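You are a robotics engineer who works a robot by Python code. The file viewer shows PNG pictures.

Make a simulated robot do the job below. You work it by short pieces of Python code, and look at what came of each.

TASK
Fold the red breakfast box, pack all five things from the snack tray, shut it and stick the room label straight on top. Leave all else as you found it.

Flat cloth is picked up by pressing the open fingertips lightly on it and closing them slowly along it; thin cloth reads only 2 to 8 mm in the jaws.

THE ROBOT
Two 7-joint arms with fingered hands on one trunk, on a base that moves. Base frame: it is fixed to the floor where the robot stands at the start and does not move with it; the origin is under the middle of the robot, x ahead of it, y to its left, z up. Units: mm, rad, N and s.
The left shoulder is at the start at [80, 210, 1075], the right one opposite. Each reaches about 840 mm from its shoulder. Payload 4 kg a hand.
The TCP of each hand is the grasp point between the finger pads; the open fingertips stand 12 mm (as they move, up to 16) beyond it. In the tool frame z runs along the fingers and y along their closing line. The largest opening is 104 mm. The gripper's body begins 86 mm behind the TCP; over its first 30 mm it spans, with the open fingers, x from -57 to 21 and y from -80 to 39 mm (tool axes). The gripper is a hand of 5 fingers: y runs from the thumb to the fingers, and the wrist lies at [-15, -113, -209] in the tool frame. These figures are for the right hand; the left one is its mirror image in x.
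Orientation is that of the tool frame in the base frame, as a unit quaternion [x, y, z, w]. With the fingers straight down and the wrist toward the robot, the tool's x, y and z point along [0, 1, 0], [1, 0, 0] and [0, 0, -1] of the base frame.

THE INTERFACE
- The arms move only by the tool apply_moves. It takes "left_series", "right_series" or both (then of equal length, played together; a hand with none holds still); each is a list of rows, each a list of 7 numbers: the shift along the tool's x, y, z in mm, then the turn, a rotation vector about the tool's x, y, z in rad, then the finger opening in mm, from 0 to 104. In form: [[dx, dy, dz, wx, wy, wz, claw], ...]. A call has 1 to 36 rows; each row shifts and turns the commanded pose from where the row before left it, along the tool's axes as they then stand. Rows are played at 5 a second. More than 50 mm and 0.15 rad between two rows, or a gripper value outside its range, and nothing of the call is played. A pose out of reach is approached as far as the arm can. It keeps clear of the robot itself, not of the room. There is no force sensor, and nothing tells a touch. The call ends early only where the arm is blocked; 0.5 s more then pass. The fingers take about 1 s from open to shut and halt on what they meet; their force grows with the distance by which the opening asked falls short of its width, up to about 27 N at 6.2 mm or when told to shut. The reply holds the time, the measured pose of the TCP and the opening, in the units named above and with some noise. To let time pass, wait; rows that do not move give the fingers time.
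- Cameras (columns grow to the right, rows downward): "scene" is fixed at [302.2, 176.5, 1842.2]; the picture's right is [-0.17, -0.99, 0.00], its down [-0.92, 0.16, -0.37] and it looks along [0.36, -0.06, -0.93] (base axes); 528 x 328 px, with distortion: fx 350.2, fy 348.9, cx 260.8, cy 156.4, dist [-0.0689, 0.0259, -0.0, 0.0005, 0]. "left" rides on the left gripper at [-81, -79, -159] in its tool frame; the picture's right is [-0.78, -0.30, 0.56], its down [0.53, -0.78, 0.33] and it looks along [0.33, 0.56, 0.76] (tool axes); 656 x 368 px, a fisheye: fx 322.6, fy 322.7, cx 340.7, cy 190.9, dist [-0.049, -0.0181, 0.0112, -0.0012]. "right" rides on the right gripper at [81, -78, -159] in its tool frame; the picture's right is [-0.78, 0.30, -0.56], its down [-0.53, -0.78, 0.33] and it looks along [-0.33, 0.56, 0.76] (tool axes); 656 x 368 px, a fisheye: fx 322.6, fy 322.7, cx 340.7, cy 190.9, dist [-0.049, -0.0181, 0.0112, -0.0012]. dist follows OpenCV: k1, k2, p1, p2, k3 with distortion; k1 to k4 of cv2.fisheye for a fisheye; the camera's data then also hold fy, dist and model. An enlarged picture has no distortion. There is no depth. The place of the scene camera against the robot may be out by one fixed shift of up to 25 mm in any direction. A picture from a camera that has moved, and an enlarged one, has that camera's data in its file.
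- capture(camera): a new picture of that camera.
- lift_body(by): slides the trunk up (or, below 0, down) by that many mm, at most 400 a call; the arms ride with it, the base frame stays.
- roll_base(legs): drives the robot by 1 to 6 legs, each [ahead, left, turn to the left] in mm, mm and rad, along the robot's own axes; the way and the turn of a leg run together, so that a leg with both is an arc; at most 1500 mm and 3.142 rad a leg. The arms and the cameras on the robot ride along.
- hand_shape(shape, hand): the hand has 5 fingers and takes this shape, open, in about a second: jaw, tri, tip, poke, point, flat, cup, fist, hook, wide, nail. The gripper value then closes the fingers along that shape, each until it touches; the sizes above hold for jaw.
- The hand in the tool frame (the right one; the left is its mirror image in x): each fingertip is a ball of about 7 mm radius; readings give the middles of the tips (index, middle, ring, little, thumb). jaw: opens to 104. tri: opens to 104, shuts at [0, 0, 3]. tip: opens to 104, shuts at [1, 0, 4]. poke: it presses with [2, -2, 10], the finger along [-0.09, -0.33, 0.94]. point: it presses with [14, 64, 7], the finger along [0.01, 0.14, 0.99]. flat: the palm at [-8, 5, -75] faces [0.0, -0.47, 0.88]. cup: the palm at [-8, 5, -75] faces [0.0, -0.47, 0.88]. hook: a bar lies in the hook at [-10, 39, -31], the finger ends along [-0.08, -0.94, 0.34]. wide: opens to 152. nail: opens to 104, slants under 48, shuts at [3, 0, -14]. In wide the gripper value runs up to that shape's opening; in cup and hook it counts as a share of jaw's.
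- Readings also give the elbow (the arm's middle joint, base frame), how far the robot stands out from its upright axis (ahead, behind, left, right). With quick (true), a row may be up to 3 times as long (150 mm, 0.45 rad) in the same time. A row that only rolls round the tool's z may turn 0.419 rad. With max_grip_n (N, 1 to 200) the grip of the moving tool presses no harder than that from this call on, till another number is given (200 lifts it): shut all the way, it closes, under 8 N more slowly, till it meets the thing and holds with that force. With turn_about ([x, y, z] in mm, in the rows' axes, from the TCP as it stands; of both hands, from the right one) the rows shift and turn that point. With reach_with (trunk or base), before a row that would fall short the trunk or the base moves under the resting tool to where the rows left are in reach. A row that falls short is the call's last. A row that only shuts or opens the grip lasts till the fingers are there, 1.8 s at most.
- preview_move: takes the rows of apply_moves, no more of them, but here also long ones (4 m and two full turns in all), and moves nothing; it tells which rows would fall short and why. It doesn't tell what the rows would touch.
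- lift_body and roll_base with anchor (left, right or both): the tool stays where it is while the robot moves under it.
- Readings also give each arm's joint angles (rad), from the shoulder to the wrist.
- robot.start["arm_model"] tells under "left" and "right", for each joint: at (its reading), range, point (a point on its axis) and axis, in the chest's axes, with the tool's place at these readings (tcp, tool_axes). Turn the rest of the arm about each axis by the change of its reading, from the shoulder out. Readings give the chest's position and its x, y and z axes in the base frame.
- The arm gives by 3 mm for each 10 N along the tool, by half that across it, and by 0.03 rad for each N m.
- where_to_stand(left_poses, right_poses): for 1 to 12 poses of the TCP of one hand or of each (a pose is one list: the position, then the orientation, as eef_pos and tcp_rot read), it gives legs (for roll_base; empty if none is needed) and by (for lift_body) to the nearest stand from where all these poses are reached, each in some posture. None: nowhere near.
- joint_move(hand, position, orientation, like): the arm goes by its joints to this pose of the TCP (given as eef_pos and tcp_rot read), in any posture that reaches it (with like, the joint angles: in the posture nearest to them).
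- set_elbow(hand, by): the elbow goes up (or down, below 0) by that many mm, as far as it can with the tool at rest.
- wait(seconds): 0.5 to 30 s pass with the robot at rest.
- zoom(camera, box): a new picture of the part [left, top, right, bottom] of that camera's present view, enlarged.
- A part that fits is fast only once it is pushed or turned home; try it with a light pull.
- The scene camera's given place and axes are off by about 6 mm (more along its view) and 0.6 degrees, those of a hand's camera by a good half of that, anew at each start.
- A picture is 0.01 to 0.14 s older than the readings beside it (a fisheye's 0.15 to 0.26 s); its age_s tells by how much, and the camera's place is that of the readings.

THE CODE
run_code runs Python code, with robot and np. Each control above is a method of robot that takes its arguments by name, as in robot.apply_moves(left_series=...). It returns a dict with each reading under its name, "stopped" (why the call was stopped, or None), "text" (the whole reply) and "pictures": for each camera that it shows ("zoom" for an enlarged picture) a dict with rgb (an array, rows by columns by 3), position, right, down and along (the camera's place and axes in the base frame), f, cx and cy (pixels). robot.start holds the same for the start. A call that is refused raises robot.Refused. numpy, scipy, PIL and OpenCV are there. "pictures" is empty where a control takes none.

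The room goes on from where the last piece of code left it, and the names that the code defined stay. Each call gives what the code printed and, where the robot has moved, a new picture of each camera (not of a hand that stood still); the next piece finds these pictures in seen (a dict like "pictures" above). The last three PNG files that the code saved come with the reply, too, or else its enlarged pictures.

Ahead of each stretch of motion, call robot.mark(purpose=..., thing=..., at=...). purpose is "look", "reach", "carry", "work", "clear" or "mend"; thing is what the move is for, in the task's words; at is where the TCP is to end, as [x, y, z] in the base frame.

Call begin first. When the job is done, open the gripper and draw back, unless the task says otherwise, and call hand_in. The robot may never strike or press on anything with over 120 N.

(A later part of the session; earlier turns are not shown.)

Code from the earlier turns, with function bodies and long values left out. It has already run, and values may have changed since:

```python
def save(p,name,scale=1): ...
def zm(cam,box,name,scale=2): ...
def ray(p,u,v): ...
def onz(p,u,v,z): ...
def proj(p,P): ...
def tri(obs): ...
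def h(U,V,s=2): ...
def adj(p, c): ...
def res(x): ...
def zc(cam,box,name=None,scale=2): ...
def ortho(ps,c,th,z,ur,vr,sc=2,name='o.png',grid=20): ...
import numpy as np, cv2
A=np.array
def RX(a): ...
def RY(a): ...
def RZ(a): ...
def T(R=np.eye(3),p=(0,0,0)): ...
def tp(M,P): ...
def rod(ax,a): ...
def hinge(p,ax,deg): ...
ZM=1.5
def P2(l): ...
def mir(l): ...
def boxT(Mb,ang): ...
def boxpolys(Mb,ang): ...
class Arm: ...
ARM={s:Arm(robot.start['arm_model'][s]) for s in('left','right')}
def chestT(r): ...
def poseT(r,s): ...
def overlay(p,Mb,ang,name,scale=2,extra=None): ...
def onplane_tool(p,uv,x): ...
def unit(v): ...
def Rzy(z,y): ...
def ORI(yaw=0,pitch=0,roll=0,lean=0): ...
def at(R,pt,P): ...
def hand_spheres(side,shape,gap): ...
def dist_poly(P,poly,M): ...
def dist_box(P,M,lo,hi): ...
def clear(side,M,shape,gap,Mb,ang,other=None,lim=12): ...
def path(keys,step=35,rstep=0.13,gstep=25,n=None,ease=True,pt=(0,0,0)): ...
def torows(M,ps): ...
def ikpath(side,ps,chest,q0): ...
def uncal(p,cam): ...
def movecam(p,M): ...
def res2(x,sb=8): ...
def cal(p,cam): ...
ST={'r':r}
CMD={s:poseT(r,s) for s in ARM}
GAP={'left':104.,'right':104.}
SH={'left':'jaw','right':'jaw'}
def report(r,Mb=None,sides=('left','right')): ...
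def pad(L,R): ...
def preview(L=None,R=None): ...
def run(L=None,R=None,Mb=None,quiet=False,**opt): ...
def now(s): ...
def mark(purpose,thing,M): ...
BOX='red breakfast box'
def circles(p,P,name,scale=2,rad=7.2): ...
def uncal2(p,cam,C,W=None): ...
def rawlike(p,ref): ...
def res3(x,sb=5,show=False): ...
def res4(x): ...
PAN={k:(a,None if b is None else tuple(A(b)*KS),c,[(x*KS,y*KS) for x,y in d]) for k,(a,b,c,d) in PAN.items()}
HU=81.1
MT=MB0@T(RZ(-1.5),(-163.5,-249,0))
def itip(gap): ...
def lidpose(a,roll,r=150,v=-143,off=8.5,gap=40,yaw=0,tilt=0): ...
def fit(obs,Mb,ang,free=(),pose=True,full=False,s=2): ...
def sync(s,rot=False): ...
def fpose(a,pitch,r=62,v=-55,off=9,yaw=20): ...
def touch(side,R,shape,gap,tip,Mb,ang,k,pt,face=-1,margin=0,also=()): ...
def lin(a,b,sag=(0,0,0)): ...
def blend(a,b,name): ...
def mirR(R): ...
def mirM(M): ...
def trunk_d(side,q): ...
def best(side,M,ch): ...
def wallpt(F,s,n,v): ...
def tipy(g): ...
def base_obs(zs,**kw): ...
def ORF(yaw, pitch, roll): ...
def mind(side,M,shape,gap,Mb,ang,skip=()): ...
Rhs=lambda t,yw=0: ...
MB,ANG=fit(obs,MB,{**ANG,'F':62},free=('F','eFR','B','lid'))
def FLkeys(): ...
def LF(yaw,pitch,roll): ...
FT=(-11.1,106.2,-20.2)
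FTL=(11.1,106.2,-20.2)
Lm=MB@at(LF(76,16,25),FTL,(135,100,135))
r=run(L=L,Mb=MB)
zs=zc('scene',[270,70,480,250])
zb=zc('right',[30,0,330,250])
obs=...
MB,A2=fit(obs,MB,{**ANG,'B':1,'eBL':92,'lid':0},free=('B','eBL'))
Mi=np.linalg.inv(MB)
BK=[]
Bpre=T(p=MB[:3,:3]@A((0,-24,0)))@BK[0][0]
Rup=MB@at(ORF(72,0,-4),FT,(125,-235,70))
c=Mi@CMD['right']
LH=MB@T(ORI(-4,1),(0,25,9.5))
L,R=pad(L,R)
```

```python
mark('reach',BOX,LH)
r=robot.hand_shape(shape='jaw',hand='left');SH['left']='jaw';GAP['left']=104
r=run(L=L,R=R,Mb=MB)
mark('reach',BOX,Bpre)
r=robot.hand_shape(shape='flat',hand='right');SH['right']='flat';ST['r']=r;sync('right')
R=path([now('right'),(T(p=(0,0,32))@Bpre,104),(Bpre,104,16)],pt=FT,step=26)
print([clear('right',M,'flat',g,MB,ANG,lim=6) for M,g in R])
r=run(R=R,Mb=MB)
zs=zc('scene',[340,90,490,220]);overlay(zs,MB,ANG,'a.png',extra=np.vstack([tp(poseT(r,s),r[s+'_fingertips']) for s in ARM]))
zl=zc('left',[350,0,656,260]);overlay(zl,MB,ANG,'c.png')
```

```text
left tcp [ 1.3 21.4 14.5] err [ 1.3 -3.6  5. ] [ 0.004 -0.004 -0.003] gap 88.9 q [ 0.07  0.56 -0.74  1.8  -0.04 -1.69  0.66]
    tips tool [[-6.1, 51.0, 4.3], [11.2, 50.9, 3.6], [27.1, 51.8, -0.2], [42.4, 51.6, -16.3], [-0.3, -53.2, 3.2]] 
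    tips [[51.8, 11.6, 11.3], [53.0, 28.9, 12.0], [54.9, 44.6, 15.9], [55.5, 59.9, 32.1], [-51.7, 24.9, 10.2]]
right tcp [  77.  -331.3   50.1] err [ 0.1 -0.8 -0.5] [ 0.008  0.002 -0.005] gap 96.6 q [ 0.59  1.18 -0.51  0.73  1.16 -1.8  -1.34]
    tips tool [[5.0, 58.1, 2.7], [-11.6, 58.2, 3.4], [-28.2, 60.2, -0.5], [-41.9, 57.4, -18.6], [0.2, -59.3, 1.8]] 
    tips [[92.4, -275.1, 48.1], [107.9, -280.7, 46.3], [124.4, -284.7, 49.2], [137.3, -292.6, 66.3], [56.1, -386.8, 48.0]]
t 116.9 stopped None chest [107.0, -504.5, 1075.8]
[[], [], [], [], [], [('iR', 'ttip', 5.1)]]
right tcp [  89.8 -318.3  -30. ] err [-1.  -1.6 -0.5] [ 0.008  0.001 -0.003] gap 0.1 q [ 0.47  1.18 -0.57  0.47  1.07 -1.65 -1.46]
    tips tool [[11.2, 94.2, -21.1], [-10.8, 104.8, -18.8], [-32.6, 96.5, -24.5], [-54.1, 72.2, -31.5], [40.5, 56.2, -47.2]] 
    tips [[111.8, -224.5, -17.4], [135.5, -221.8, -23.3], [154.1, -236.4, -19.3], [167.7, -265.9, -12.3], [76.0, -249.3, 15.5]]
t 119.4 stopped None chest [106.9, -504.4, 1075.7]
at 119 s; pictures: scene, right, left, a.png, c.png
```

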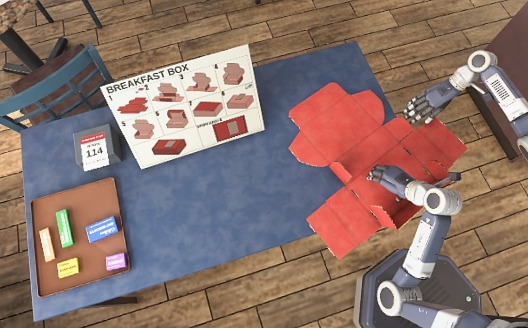

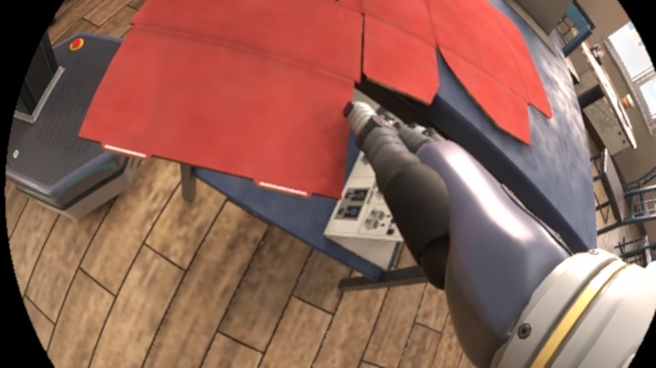

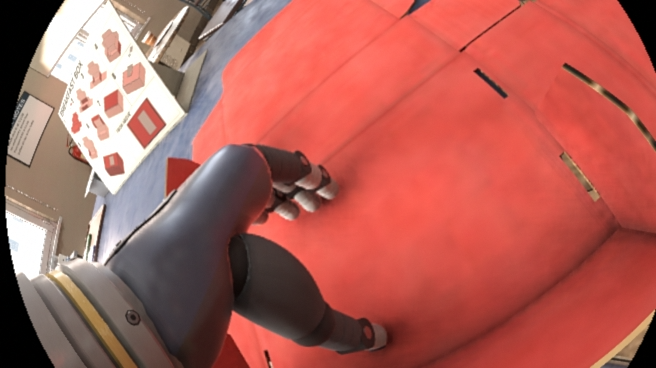

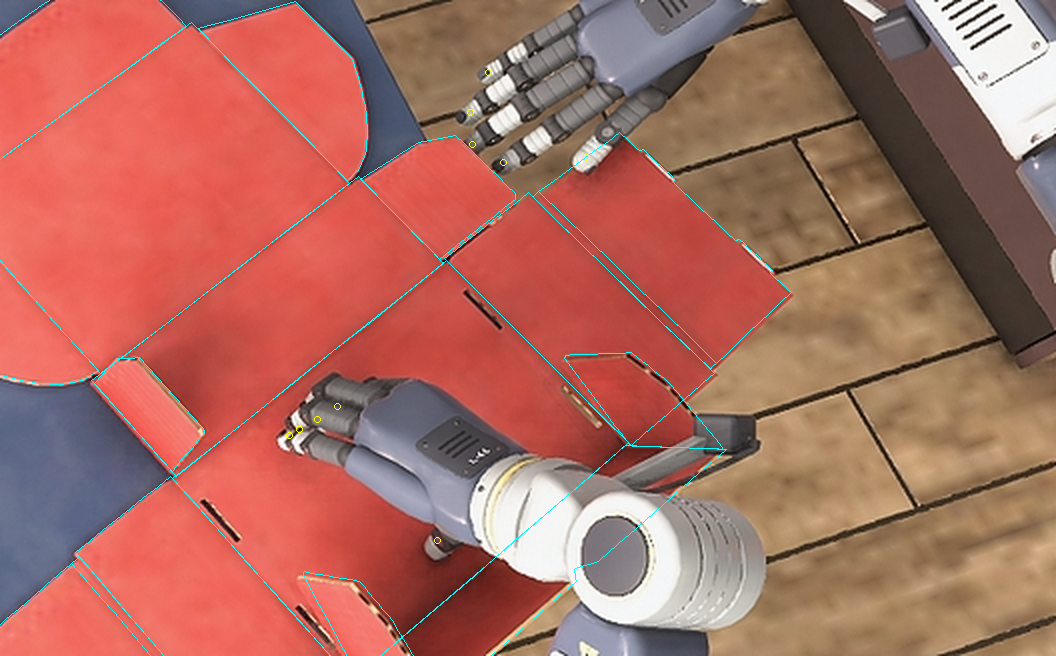

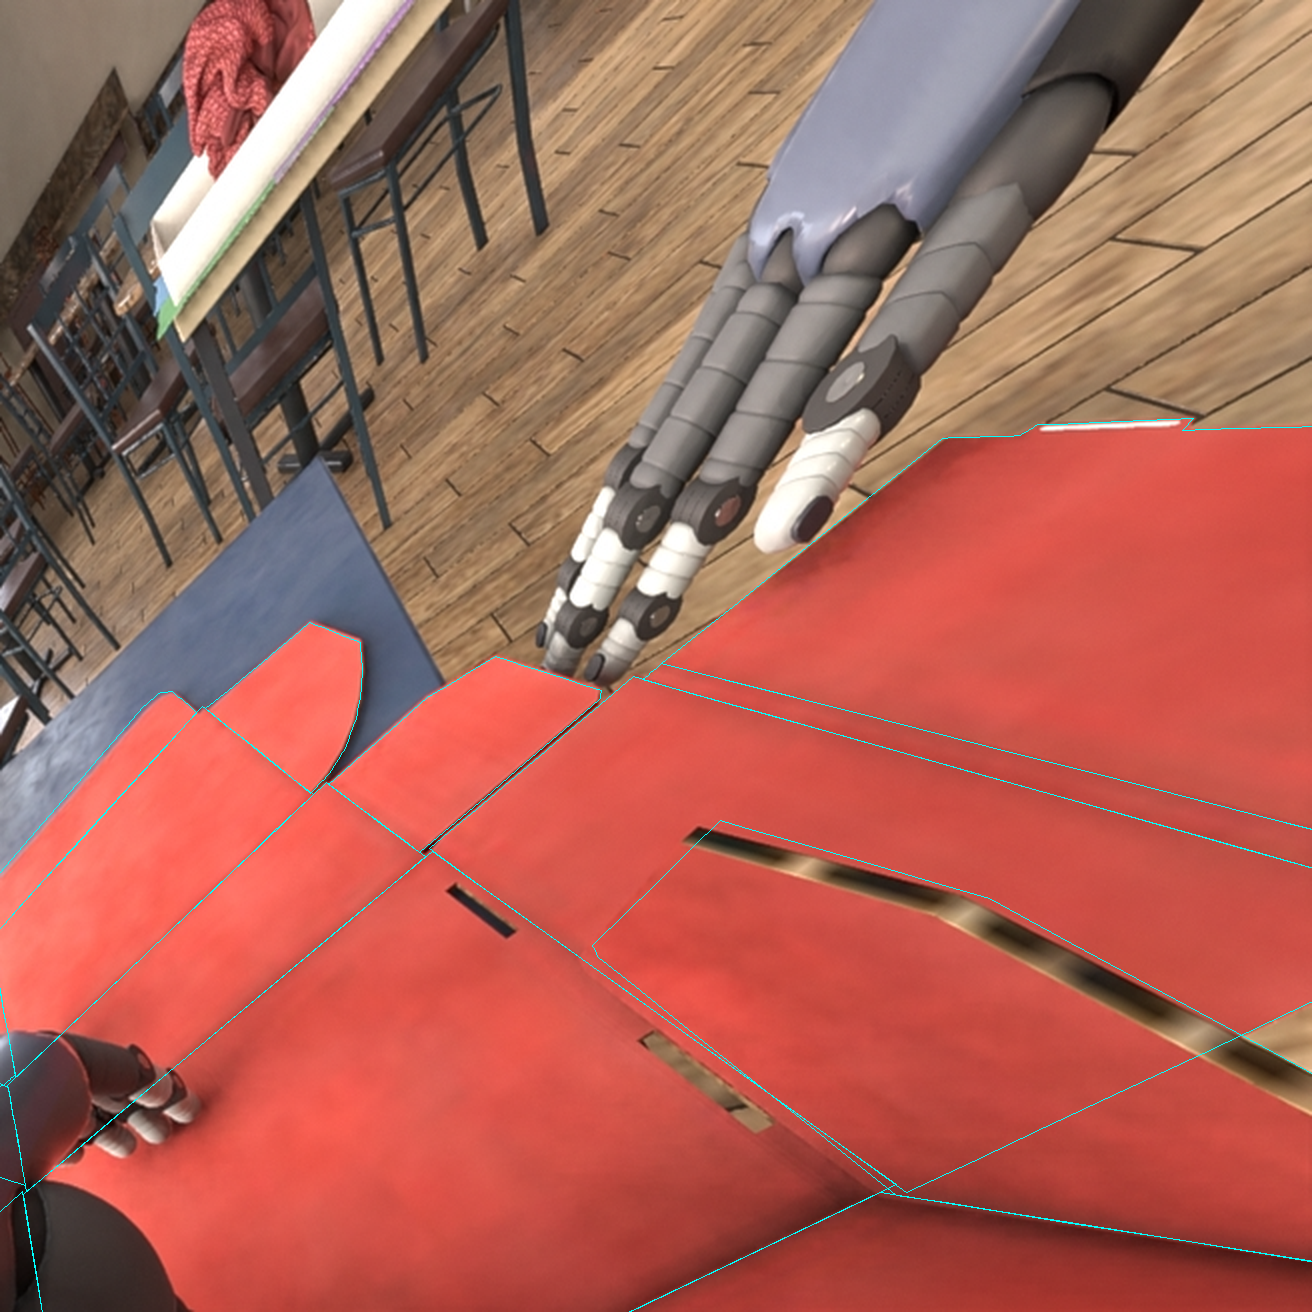

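```python
sync('right')
dv=lambda x,y,z: T(p=MB[:3,:3]@A((x,y,z),float))
Bend=T(p=(0,0,-7))@BK[-1][0]
R=path([now('right'),(dv(0,4,0)@BK[0][0],104),(dv(0,3,0)@BK[1][0],104)]+BK[2:]+[(Bend,104,6)],pt=FT,step=13)
mark('work',BOX,Bend)
r=run(R=R+[R[-1]],Mb=MB)
A2={**ANG,'B':0,'eBR':172}
zs=zc('scene',[340,90,490,220]);overlay(zs,MB,A2,'a.png')
zl=zc('left',[350,0,656,260]);overlay(zl,MB,A2,'c.png')
```

```text
right tcp [  81.7 -165.8   28.8] err [1.7 3.4 5. ] [ 0.018 -0.01  -0.001] gap 0.1 q [ 0.3   1.09 -0.71  1.03  0.94 -1.7  -0.88]
    tips tool [[11.2, 94.2, -21.1], [-10.4, 108.0, -20.7], [-32.6, 96.5, -24.5], [-54.6, 74.8, -37.0], [40.5, 57.8, -46.8]] 
    tips [[104.2, -71.5, 21.7], [129.0, -66.7, 17.4], [146.4, -83.6, 24.4], [161.2, -107.2, 42.7], [67.2, -87.2, 56.7]]
t 124.3 stopped None chest [105.9, -504.1, 1074.5]
at 124 s; pictures: scene, right, a.png, c.png
```

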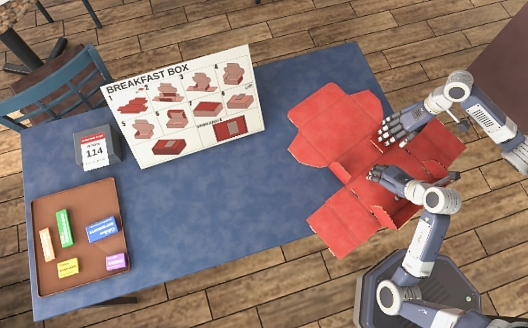

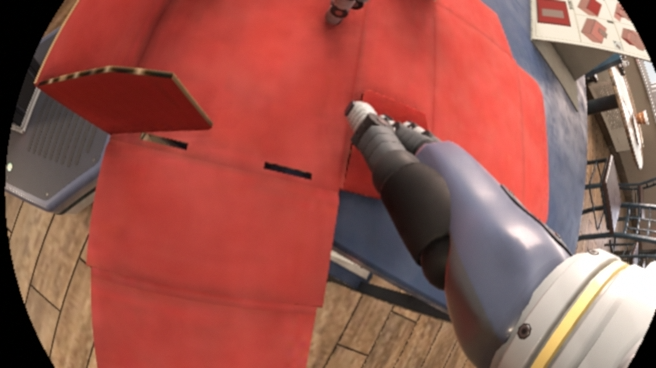

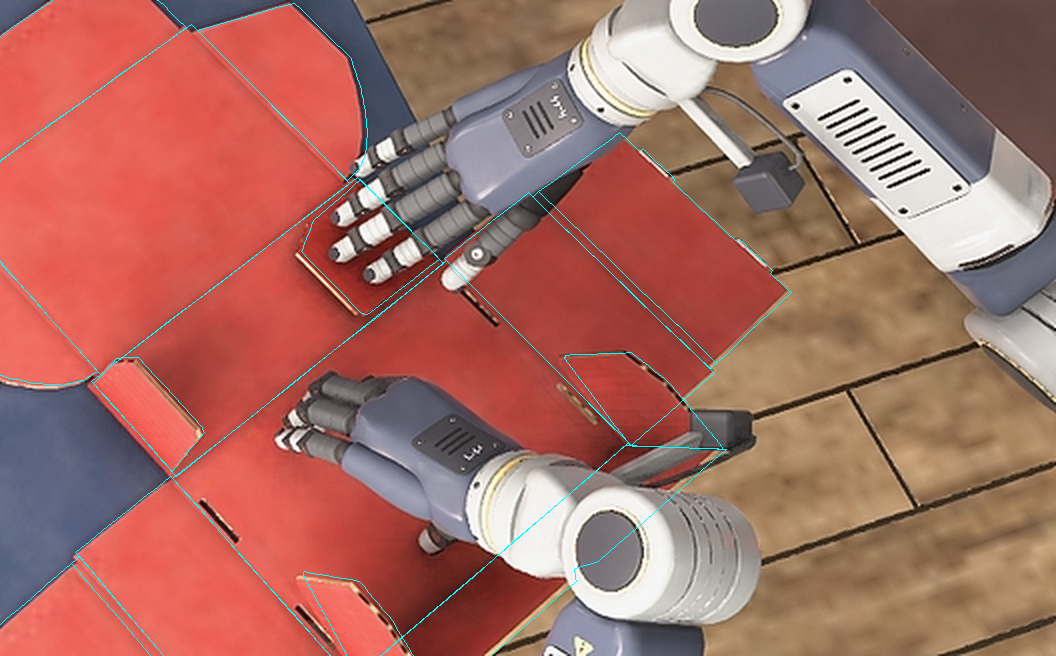

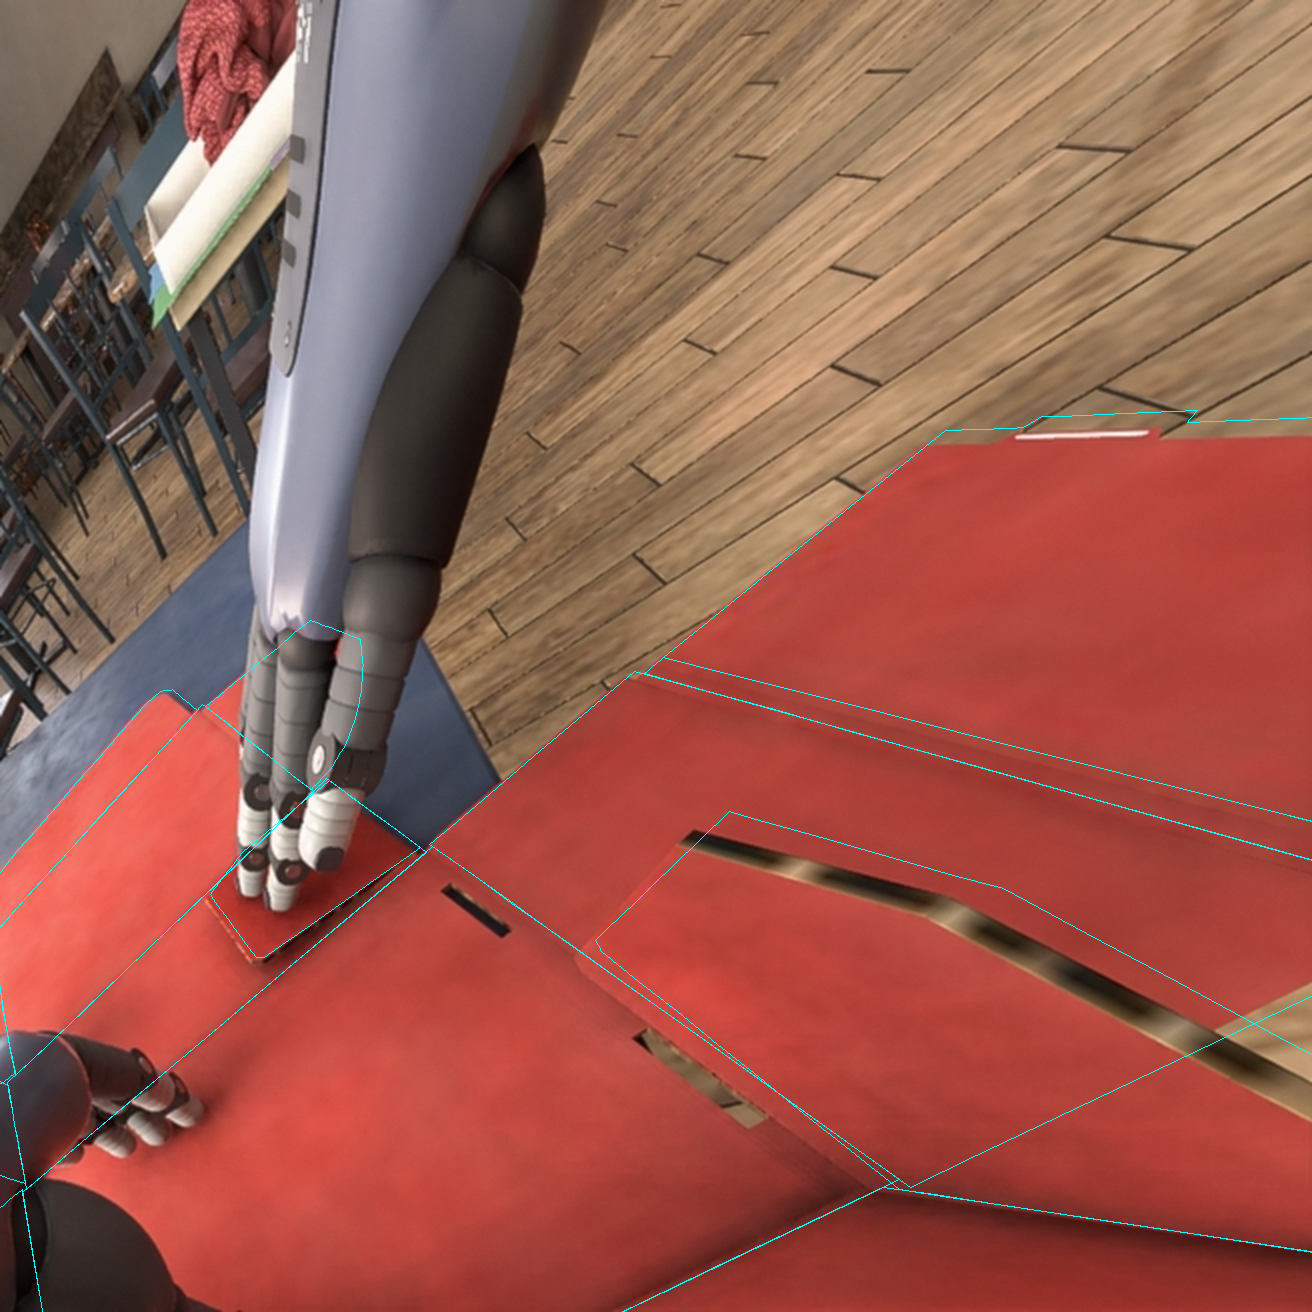

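```python
def earpinch(B,lam,s=46,d=52,e=93,dz=0):
    Ts=boxT(MB,{**ANG,'B':B,'eBR':e});P=tp(Ts['eBR'],(HU+s,-122.7-d,ZM))
    return T(MB[:3,:3]@RY(-lam)@ORI(90,0),P+[0,0,dz])
print((Mi@earpinch(86,20)).round(2))
Pup=earpinch(0,5,dz=62)
R=path([now('right'),(BK[-2][0],104),(MB@at(ORF(76,-4,0),FT,(120,-88,72)),104),(Pup,104)],pt=FT,step=22)
print([clear('right',M,'flat',g,MB,{**ANG,'eBR':95},other=('left',poseT(r,'left'),'jaw',88),lim=4) for M,g in R][3:],clear('right',Pup,'jaw',104,MB,{**ANG,'eBR':95},lim=25))
mark('reach',BOX,earpinch(0,5))
r=run(R=R,Mb=MB)
r=robot.hand_shape(shape='jaw',hand='right');SH['right']='jaw';GAP['right']=104;ST['r']=r;report(r,MB,['right'])
A2={**ANG,'B':0,'eBR':95}
zs=zc('scene',[340,90,490,220]);overlay(zs,MB,A2,'a.png')
zl=zc('left',[350,0,656,260]);overlay(zl,MB,A2,'c.png')
zb=zc('right',[200,60,480,368]);overlay(zb,MB,A2,'b.png')
```

```text
[[  -0.94    0.      0.34   32.44]
 [   0.      1.     -0.   -119.91]
 [  -0.34    0.     -0.94   51.02]
 [   0.      0.      0.      1.  ]]
[[('eBR', 'r2', 3.7)], [], [], [], [], []] []
right tcp [ 127.2 -118.5  115. ] err [ 0.1  1.4 -0.5] [ 0.006  0.001 -0.002] gap 0.1 q [ 0.18  1.32 -0.53  0.72  1.2  -1.72 -1.3 ]
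    tips tool [[11.2, 93.6, -21.7], [-9.5, 105.3, -19.0], [-32.6, 96.5, -24.5], [-54.6, 74.8, -37.0], [40.5, 57.8, -46.8]] 
    tips [[114.4, -25.0, 136.2], [135.3, -13.4, 135.4], [157.9, -22.3, 142.8], [178.6, -44.1, 157.0], [83.0, -60.9, 158.5]]
t 127.3 stopped None chest [105.9, -504.1, 1074.5]
right tcp [ 127.1 -118.6  115. ] err [-0.   1.3 -0.5] [ 0.006  0.001 -0.002] gap 97.6 q [ 0.18  1.32 -0.53  0.72  1.2  -1.72 -1.3 ]
    tips tool [[6.1, 58.5, 1.6], [-11.9, 59.9, 4.1], [-28.6, 62.8, -0.8], [-44.1, 59.5, -21.1], [8.0, -54.2, 3.8]] 
    tips [[121.3, -60.1, 113.2], [139.4, -58.8, 112.3], [155.6, -55.9, 118.6], [169.3, -59.4, 140.2], [119.3, -172.8, 110.2]]
t 128.2 stopped None chest [105.6, -504.4, 1074.5]
at 128 s; pictures: scene, right, a.png, c.png, b.png
```

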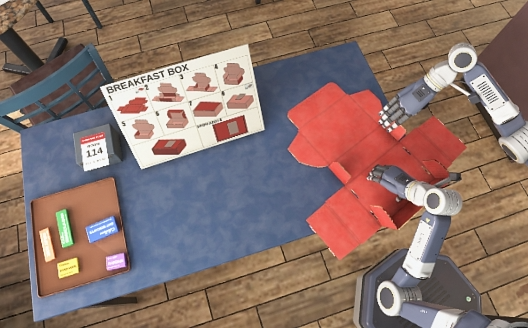

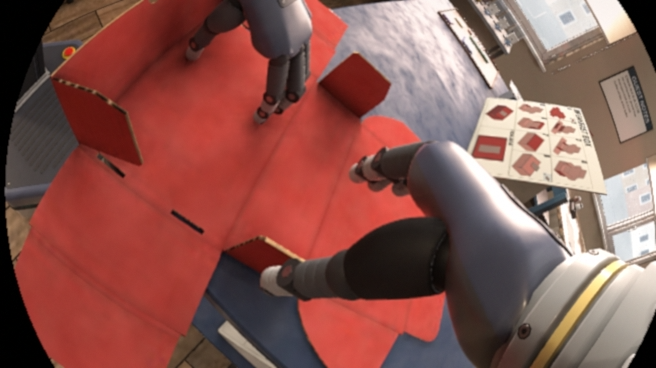

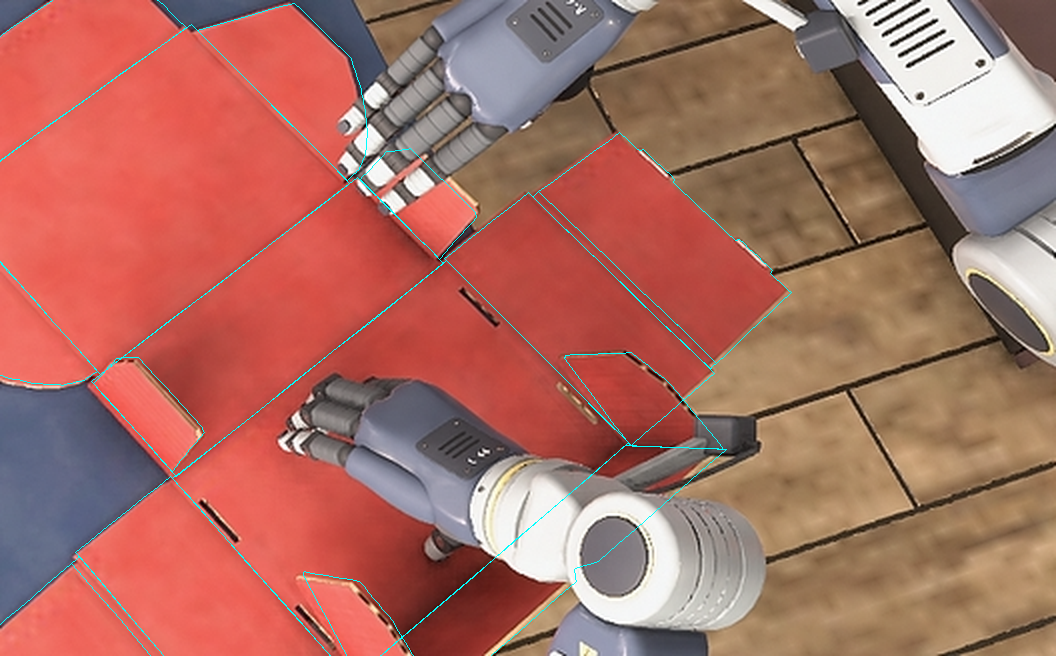

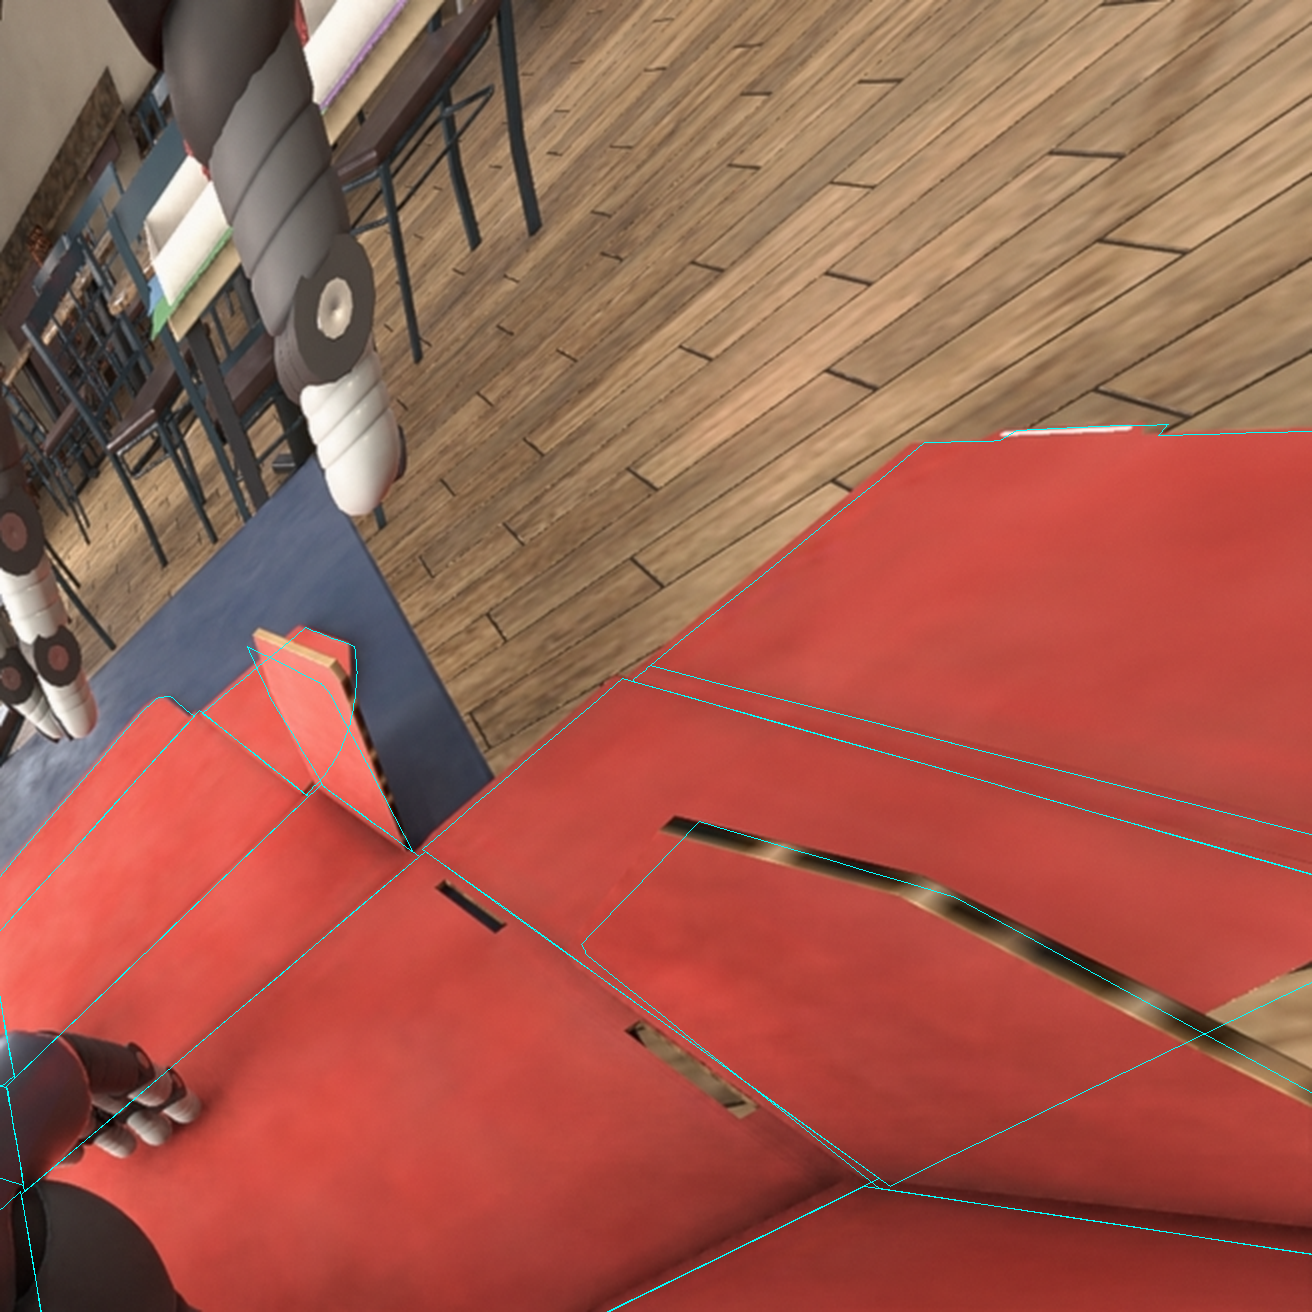

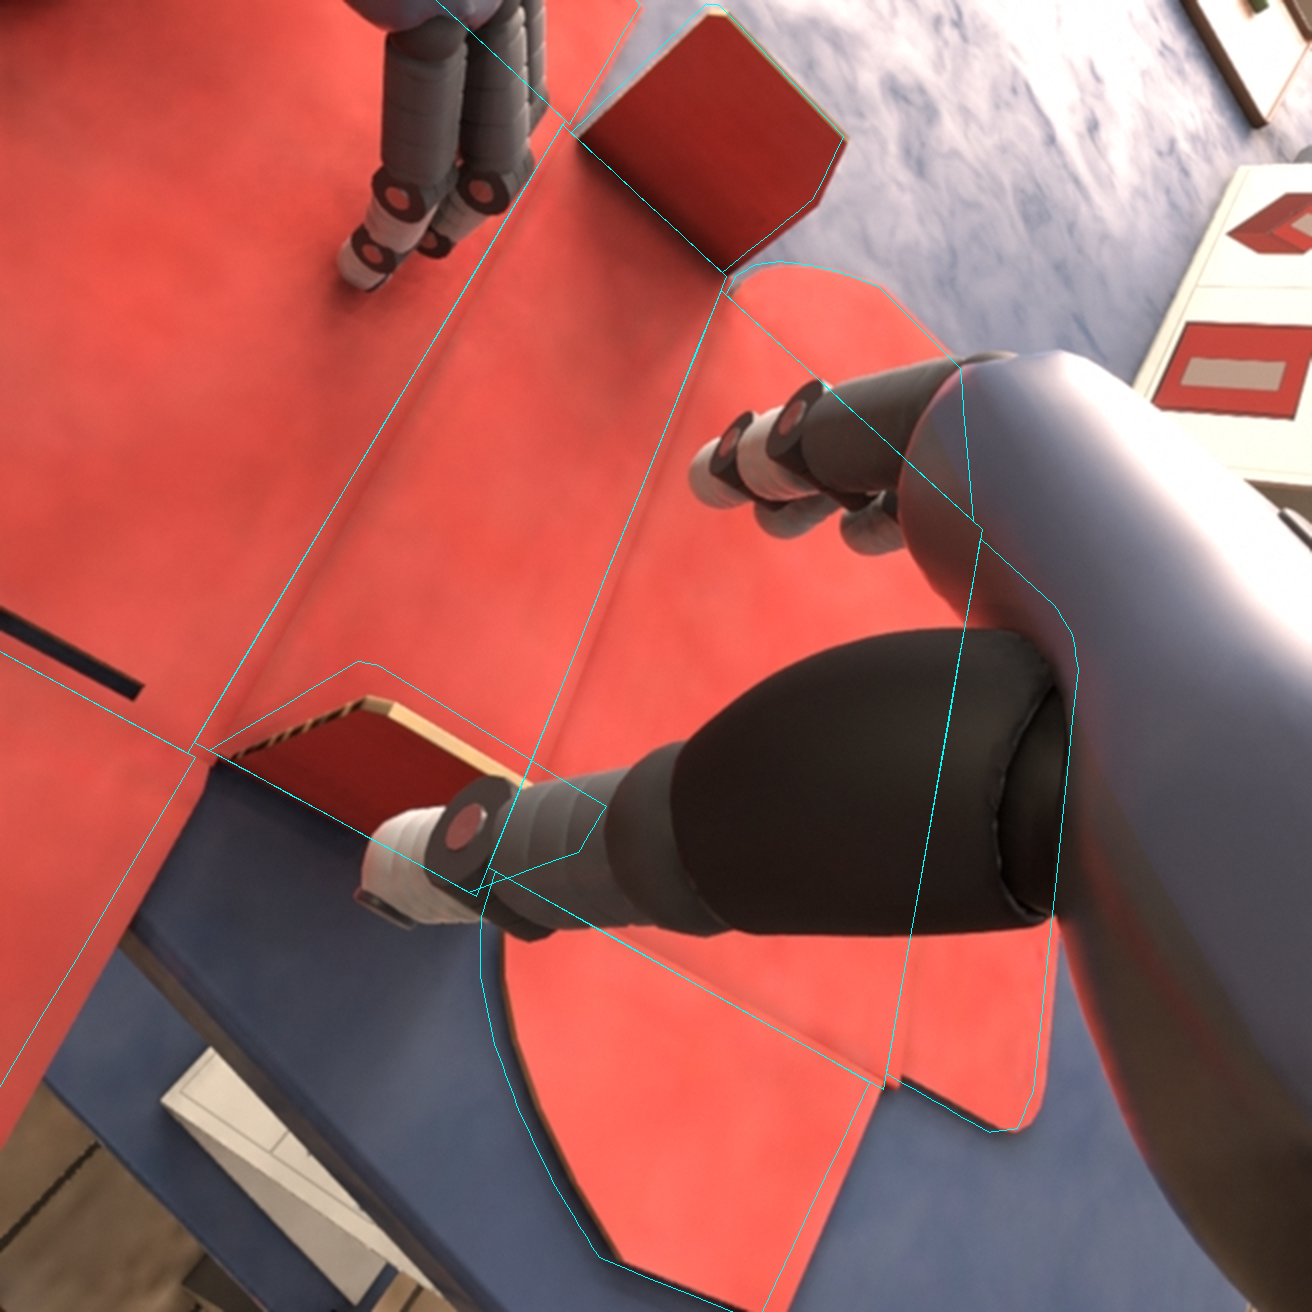

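```python
import inspect
ANG['eBR']=92
print(ANG)
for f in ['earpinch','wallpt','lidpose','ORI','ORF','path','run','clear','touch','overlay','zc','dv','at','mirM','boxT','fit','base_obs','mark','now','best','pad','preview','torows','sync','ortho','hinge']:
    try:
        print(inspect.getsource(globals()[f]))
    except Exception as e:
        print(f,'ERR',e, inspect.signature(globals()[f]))
```

```text
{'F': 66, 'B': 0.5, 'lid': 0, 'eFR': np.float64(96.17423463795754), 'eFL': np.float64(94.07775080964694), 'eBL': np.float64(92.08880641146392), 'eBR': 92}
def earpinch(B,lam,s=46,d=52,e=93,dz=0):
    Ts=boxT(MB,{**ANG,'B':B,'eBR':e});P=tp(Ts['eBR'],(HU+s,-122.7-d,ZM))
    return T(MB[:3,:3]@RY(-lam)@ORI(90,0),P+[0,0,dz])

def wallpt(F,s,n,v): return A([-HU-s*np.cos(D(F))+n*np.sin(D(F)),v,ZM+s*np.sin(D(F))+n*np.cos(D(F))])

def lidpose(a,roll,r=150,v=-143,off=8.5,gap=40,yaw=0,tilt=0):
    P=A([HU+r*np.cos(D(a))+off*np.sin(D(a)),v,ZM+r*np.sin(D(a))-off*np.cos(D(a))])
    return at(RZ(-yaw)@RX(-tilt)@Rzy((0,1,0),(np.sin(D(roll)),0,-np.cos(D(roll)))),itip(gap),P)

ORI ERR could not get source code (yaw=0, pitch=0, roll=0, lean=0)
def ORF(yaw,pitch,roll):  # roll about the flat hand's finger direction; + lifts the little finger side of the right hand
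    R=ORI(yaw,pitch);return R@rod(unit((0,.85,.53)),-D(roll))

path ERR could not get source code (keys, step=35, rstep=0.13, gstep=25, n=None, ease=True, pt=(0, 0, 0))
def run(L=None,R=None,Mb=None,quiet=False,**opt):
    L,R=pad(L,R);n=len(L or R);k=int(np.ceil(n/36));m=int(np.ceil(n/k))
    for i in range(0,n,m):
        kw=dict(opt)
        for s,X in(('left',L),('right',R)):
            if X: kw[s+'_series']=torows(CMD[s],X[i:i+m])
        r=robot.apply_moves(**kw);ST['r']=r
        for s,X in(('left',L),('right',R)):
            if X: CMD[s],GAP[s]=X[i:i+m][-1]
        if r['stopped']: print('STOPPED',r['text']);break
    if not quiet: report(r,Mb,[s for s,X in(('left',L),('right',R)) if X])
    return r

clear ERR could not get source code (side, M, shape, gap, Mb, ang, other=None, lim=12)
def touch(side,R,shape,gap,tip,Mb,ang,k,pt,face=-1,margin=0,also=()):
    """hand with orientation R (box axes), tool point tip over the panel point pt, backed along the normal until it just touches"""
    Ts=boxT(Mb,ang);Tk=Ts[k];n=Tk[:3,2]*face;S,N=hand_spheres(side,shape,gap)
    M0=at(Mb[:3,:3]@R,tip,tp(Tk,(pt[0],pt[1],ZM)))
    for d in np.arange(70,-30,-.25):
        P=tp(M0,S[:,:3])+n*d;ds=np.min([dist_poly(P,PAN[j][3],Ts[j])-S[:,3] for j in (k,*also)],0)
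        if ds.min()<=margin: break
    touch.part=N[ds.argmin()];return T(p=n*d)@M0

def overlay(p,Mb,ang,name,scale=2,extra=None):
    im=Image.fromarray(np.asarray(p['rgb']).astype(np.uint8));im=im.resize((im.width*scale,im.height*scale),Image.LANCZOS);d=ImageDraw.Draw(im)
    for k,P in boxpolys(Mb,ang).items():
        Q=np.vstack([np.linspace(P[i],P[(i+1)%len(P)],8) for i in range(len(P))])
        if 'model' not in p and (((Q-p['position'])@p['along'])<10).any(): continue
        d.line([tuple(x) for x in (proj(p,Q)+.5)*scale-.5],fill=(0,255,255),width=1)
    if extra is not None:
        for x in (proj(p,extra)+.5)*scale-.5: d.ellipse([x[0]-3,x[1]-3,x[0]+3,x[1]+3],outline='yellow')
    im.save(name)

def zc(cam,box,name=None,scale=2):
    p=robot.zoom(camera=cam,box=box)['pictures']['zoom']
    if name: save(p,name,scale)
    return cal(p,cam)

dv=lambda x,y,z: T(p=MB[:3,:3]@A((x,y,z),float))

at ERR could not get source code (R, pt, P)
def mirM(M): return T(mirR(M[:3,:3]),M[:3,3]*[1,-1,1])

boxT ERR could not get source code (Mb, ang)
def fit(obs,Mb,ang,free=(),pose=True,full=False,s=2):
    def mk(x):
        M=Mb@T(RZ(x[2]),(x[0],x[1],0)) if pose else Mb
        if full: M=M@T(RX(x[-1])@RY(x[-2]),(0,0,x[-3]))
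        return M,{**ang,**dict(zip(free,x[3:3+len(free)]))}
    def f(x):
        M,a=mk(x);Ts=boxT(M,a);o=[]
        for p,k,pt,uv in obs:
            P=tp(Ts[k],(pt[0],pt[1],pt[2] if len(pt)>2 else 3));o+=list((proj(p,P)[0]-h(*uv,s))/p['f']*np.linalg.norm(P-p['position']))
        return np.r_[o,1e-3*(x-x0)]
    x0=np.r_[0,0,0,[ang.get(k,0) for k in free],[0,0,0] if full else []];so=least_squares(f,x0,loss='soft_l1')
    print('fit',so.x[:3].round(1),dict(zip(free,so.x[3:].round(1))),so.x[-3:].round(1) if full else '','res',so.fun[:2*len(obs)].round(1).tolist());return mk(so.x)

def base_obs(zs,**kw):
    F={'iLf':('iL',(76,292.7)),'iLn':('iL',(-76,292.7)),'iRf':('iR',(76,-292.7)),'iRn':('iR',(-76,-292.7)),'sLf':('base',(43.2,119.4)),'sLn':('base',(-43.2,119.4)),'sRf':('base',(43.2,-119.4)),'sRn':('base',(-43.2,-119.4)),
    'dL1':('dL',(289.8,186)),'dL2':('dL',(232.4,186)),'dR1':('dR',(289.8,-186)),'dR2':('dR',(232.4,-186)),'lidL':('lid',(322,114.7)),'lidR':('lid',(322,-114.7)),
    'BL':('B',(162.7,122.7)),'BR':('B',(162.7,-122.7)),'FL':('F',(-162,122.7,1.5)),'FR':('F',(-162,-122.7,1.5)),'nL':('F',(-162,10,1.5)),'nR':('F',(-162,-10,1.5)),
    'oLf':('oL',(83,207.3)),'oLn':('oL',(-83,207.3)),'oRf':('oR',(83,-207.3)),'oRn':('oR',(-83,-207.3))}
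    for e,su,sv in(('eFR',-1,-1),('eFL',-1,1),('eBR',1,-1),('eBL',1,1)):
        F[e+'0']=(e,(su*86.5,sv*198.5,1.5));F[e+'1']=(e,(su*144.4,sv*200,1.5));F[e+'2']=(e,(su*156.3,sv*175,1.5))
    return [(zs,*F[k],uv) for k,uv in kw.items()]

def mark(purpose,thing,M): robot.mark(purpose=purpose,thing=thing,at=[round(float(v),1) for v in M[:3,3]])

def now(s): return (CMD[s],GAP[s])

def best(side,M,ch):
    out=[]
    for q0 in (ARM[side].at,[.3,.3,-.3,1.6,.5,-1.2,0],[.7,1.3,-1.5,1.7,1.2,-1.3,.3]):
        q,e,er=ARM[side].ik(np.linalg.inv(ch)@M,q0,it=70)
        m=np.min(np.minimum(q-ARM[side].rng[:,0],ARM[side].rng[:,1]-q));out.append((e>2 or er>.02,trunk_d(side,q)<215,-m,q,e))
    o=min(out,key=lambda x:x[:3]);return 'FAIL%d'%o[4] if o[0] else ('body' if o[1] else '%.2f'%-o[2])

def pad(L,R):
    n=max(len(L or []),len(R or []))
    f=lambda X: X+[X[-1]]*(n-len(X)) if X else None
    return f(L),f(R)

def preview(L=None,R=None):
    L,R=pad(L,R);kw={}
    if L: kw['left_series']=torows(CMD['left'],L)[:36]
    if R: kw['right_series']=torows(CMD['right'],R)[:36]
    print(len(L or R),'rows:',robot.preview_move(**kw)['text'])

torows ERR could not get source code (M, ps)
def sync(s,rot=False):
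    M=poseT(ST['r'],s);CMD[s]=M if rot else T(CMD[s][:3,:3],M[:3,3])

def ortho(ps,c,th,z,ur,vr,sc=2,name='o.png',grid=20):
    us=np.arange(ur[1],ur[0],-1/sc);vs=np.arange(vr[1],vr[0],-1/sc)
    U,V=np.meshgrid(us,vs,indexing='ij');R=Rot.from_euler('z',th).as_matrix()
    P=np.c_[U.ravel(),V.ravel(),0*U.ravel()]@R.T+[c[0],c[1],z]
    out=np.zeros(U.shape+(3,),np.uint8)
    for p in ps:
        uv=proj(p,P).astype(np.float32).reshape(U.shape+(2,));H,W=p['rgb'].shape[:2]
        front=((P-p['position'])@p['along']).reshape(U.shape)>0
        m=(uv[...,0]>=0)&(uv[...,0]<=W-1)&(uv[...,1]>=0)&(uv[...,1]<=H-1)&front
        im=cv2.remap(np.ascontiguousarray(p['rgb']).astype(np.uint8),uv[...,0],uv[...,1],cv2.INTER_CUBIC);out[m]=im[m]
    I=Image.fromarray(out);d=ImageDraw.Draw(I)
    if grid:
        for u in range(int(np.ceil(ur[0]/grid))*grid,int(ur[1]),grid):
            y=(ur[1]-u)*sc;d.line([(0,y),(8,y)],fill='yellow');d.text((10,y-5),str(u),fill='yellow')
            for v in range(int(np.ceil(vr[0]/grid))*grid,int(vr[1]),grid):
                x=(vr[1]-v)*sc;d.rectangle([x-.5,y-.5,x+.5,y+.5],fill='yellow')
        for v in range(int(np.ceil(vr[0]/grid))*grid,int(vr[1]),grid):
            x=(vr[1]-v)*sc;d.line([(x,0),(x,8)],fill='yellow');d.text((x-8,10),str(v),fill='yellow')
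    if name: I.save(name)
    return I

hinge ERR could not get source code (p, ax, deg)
at 128 s; pictures: none, as the robot has not moved
```

```python
ps=zc('scene',[200,130,460,328],'a.png')
overlay(ps,MB,ANG,'a.png')
pr=cal(robot.capture(camera='right')['pictures']['right'],'right');overlay(pr,MB,ANG,'b.png')
pl=cal(robot.capture(camera='left')['pictures']['left'],'left');overlay(pl,MB,ANG,'c.png')
print(ST['r']['text'])
print(ORI(0,0).round(2),ORI(90,0).round(2),ORI(0,30).round(2),ORI(0,0,30).round(2),ORI(0,0,0,30).round(2))
print({k:(v[0],v[1],v[2]) for k,v in PAN.items()})
print(ZM,HU)
```

```text
time_s: 128.2
left_eef_pos: [538.4, -275.8, 793.8]
left_tcp_rot: [0.553, 0.833, 0.009, 0.004]
left_finger_gap: 85.6
left_shape: jaw
left_fingertips: [[-6.1, 51.0, 4.3], [11.3, 50.5, 3.4], [27.1, 51.8, -0.2], [42.4, 51.6, -16.3], [0.0, -51.4, 3.4]]
left_joint angles: [0.07, 0.562, -0.738, 1.806, -0.031, -1.696, 0.658]
left_elbow: [217.4, -200.9, 813.5]
right_eef_pos: [716.1, -342.0, 895.0]
right_tcp_rot: [-0.234, 0.971, 0.013, 0.041]
right_finger_gap: 97.6
right_shape: jaw
right_fingertips: [[6.1, 58.5, 1.6], [-11.9, 59.9, 4.1], [-28.6, 62.8, -0.8], [-44.1, 59.5, -21.1], [8.0, -54.2, 3.8]]
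right_joint angles: [0.185, 1.318, -0.532, 0.717, 1.196, -1.719, -1.302]
right_elbow: [541.1, -609.2, 982.4]
trunk travel left (down, up): [-450.0, 390.0]
robot x, y, heading: [104.9, -507.9, 0.423]
stands out: [679.0, 270.0, 300.0, 339.0]
chest position: [105.6, -504.4, 1074.5]
chest axes: [[0.9136, 0.4065, -0.0019], [-0.4065, 0.9136, 0.0004], [0.0019, 0.0004, 1.0]]
[[ 0.  1.  0.]
 [ 1.  0.  0.]
 [ 0.  0. -1.]] [[-1.  0.  0.]
 [ 0.  1.  0.]
 [ 0.  0. -1.]] [[ 0.    0.87  0.5 ]
 [ 1.    0.    0.  ]
 [ 0.    0.5  -0.87]] [[ 0.5   0.87  0.  ]
 [ 0.87 -0.5   0.  ]
 [ 0.    0.   -1.  ]] [[ 0.    1.    0.  ]
 [ 0.87  0.    0.5 ]
 [ 0.5   0.   -0.87]]
{'base': (None, None, None), 'F': ('base', (np.float64(-81.098), np.float64(0.0)), (0, 1, 0)), 'B': ('base', (np.float64(81.098), np.float64(0.0)), (0, -1, 0)), 'lid': ('B', (np.float64(162.6905), np.float64(0.0)), (0, -1, 0)), 'tuck': ('lid', (np.float64(321.91949999999997), np.float64(0.0)), (0, -1, 0)), 'dL': ('lid', (np.float64(0.0), np.float64(114.724)), (1, 0, 0)), 'dR': ('lid', (np.float64(0.0), np.float64(-114.724)), (-1, 0, 0)), 'eBL': ('B', (np.float64(0.0), np.float64(122.636)), (1, 0, 0)), 'eBR': ('B', (np.float64(0.0), np.float64(-122.636)), (-1, 0, 0)), 'eFL': ('F', (np.float64(0.0), np.float64(122.636)), (1, 0, 0)), 'eFR': ('F', (np.float64(0.0), np.float64(-122.636)), (-1, 0, 0)), 'oL': ('base', (np.float64(0.0), np.float64(125.603)), (1, 0, 0)), 'sL': ('oL', (np.float64(0.0), np.float64(207.1955)), (1, 0, 0)), 'iL': ('sL', (np.float64(0.0), np.float64(213.624)), (1, 0, 0)), 'oR': ('base', (np.float64(0.0), np.float64(-125.603)), (-1, 0, 0)), 'sR': ('oR', (np.float64(0.0), np.float64(-207.1955)), (-1, 0, 0)), 'iR': ('sR', (np.float64(0.0), np.float64(-213.624)), (-1, 0, 0))}
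1.5 81.1
at 128 s; pictures: a.png, b.png, c.png
```

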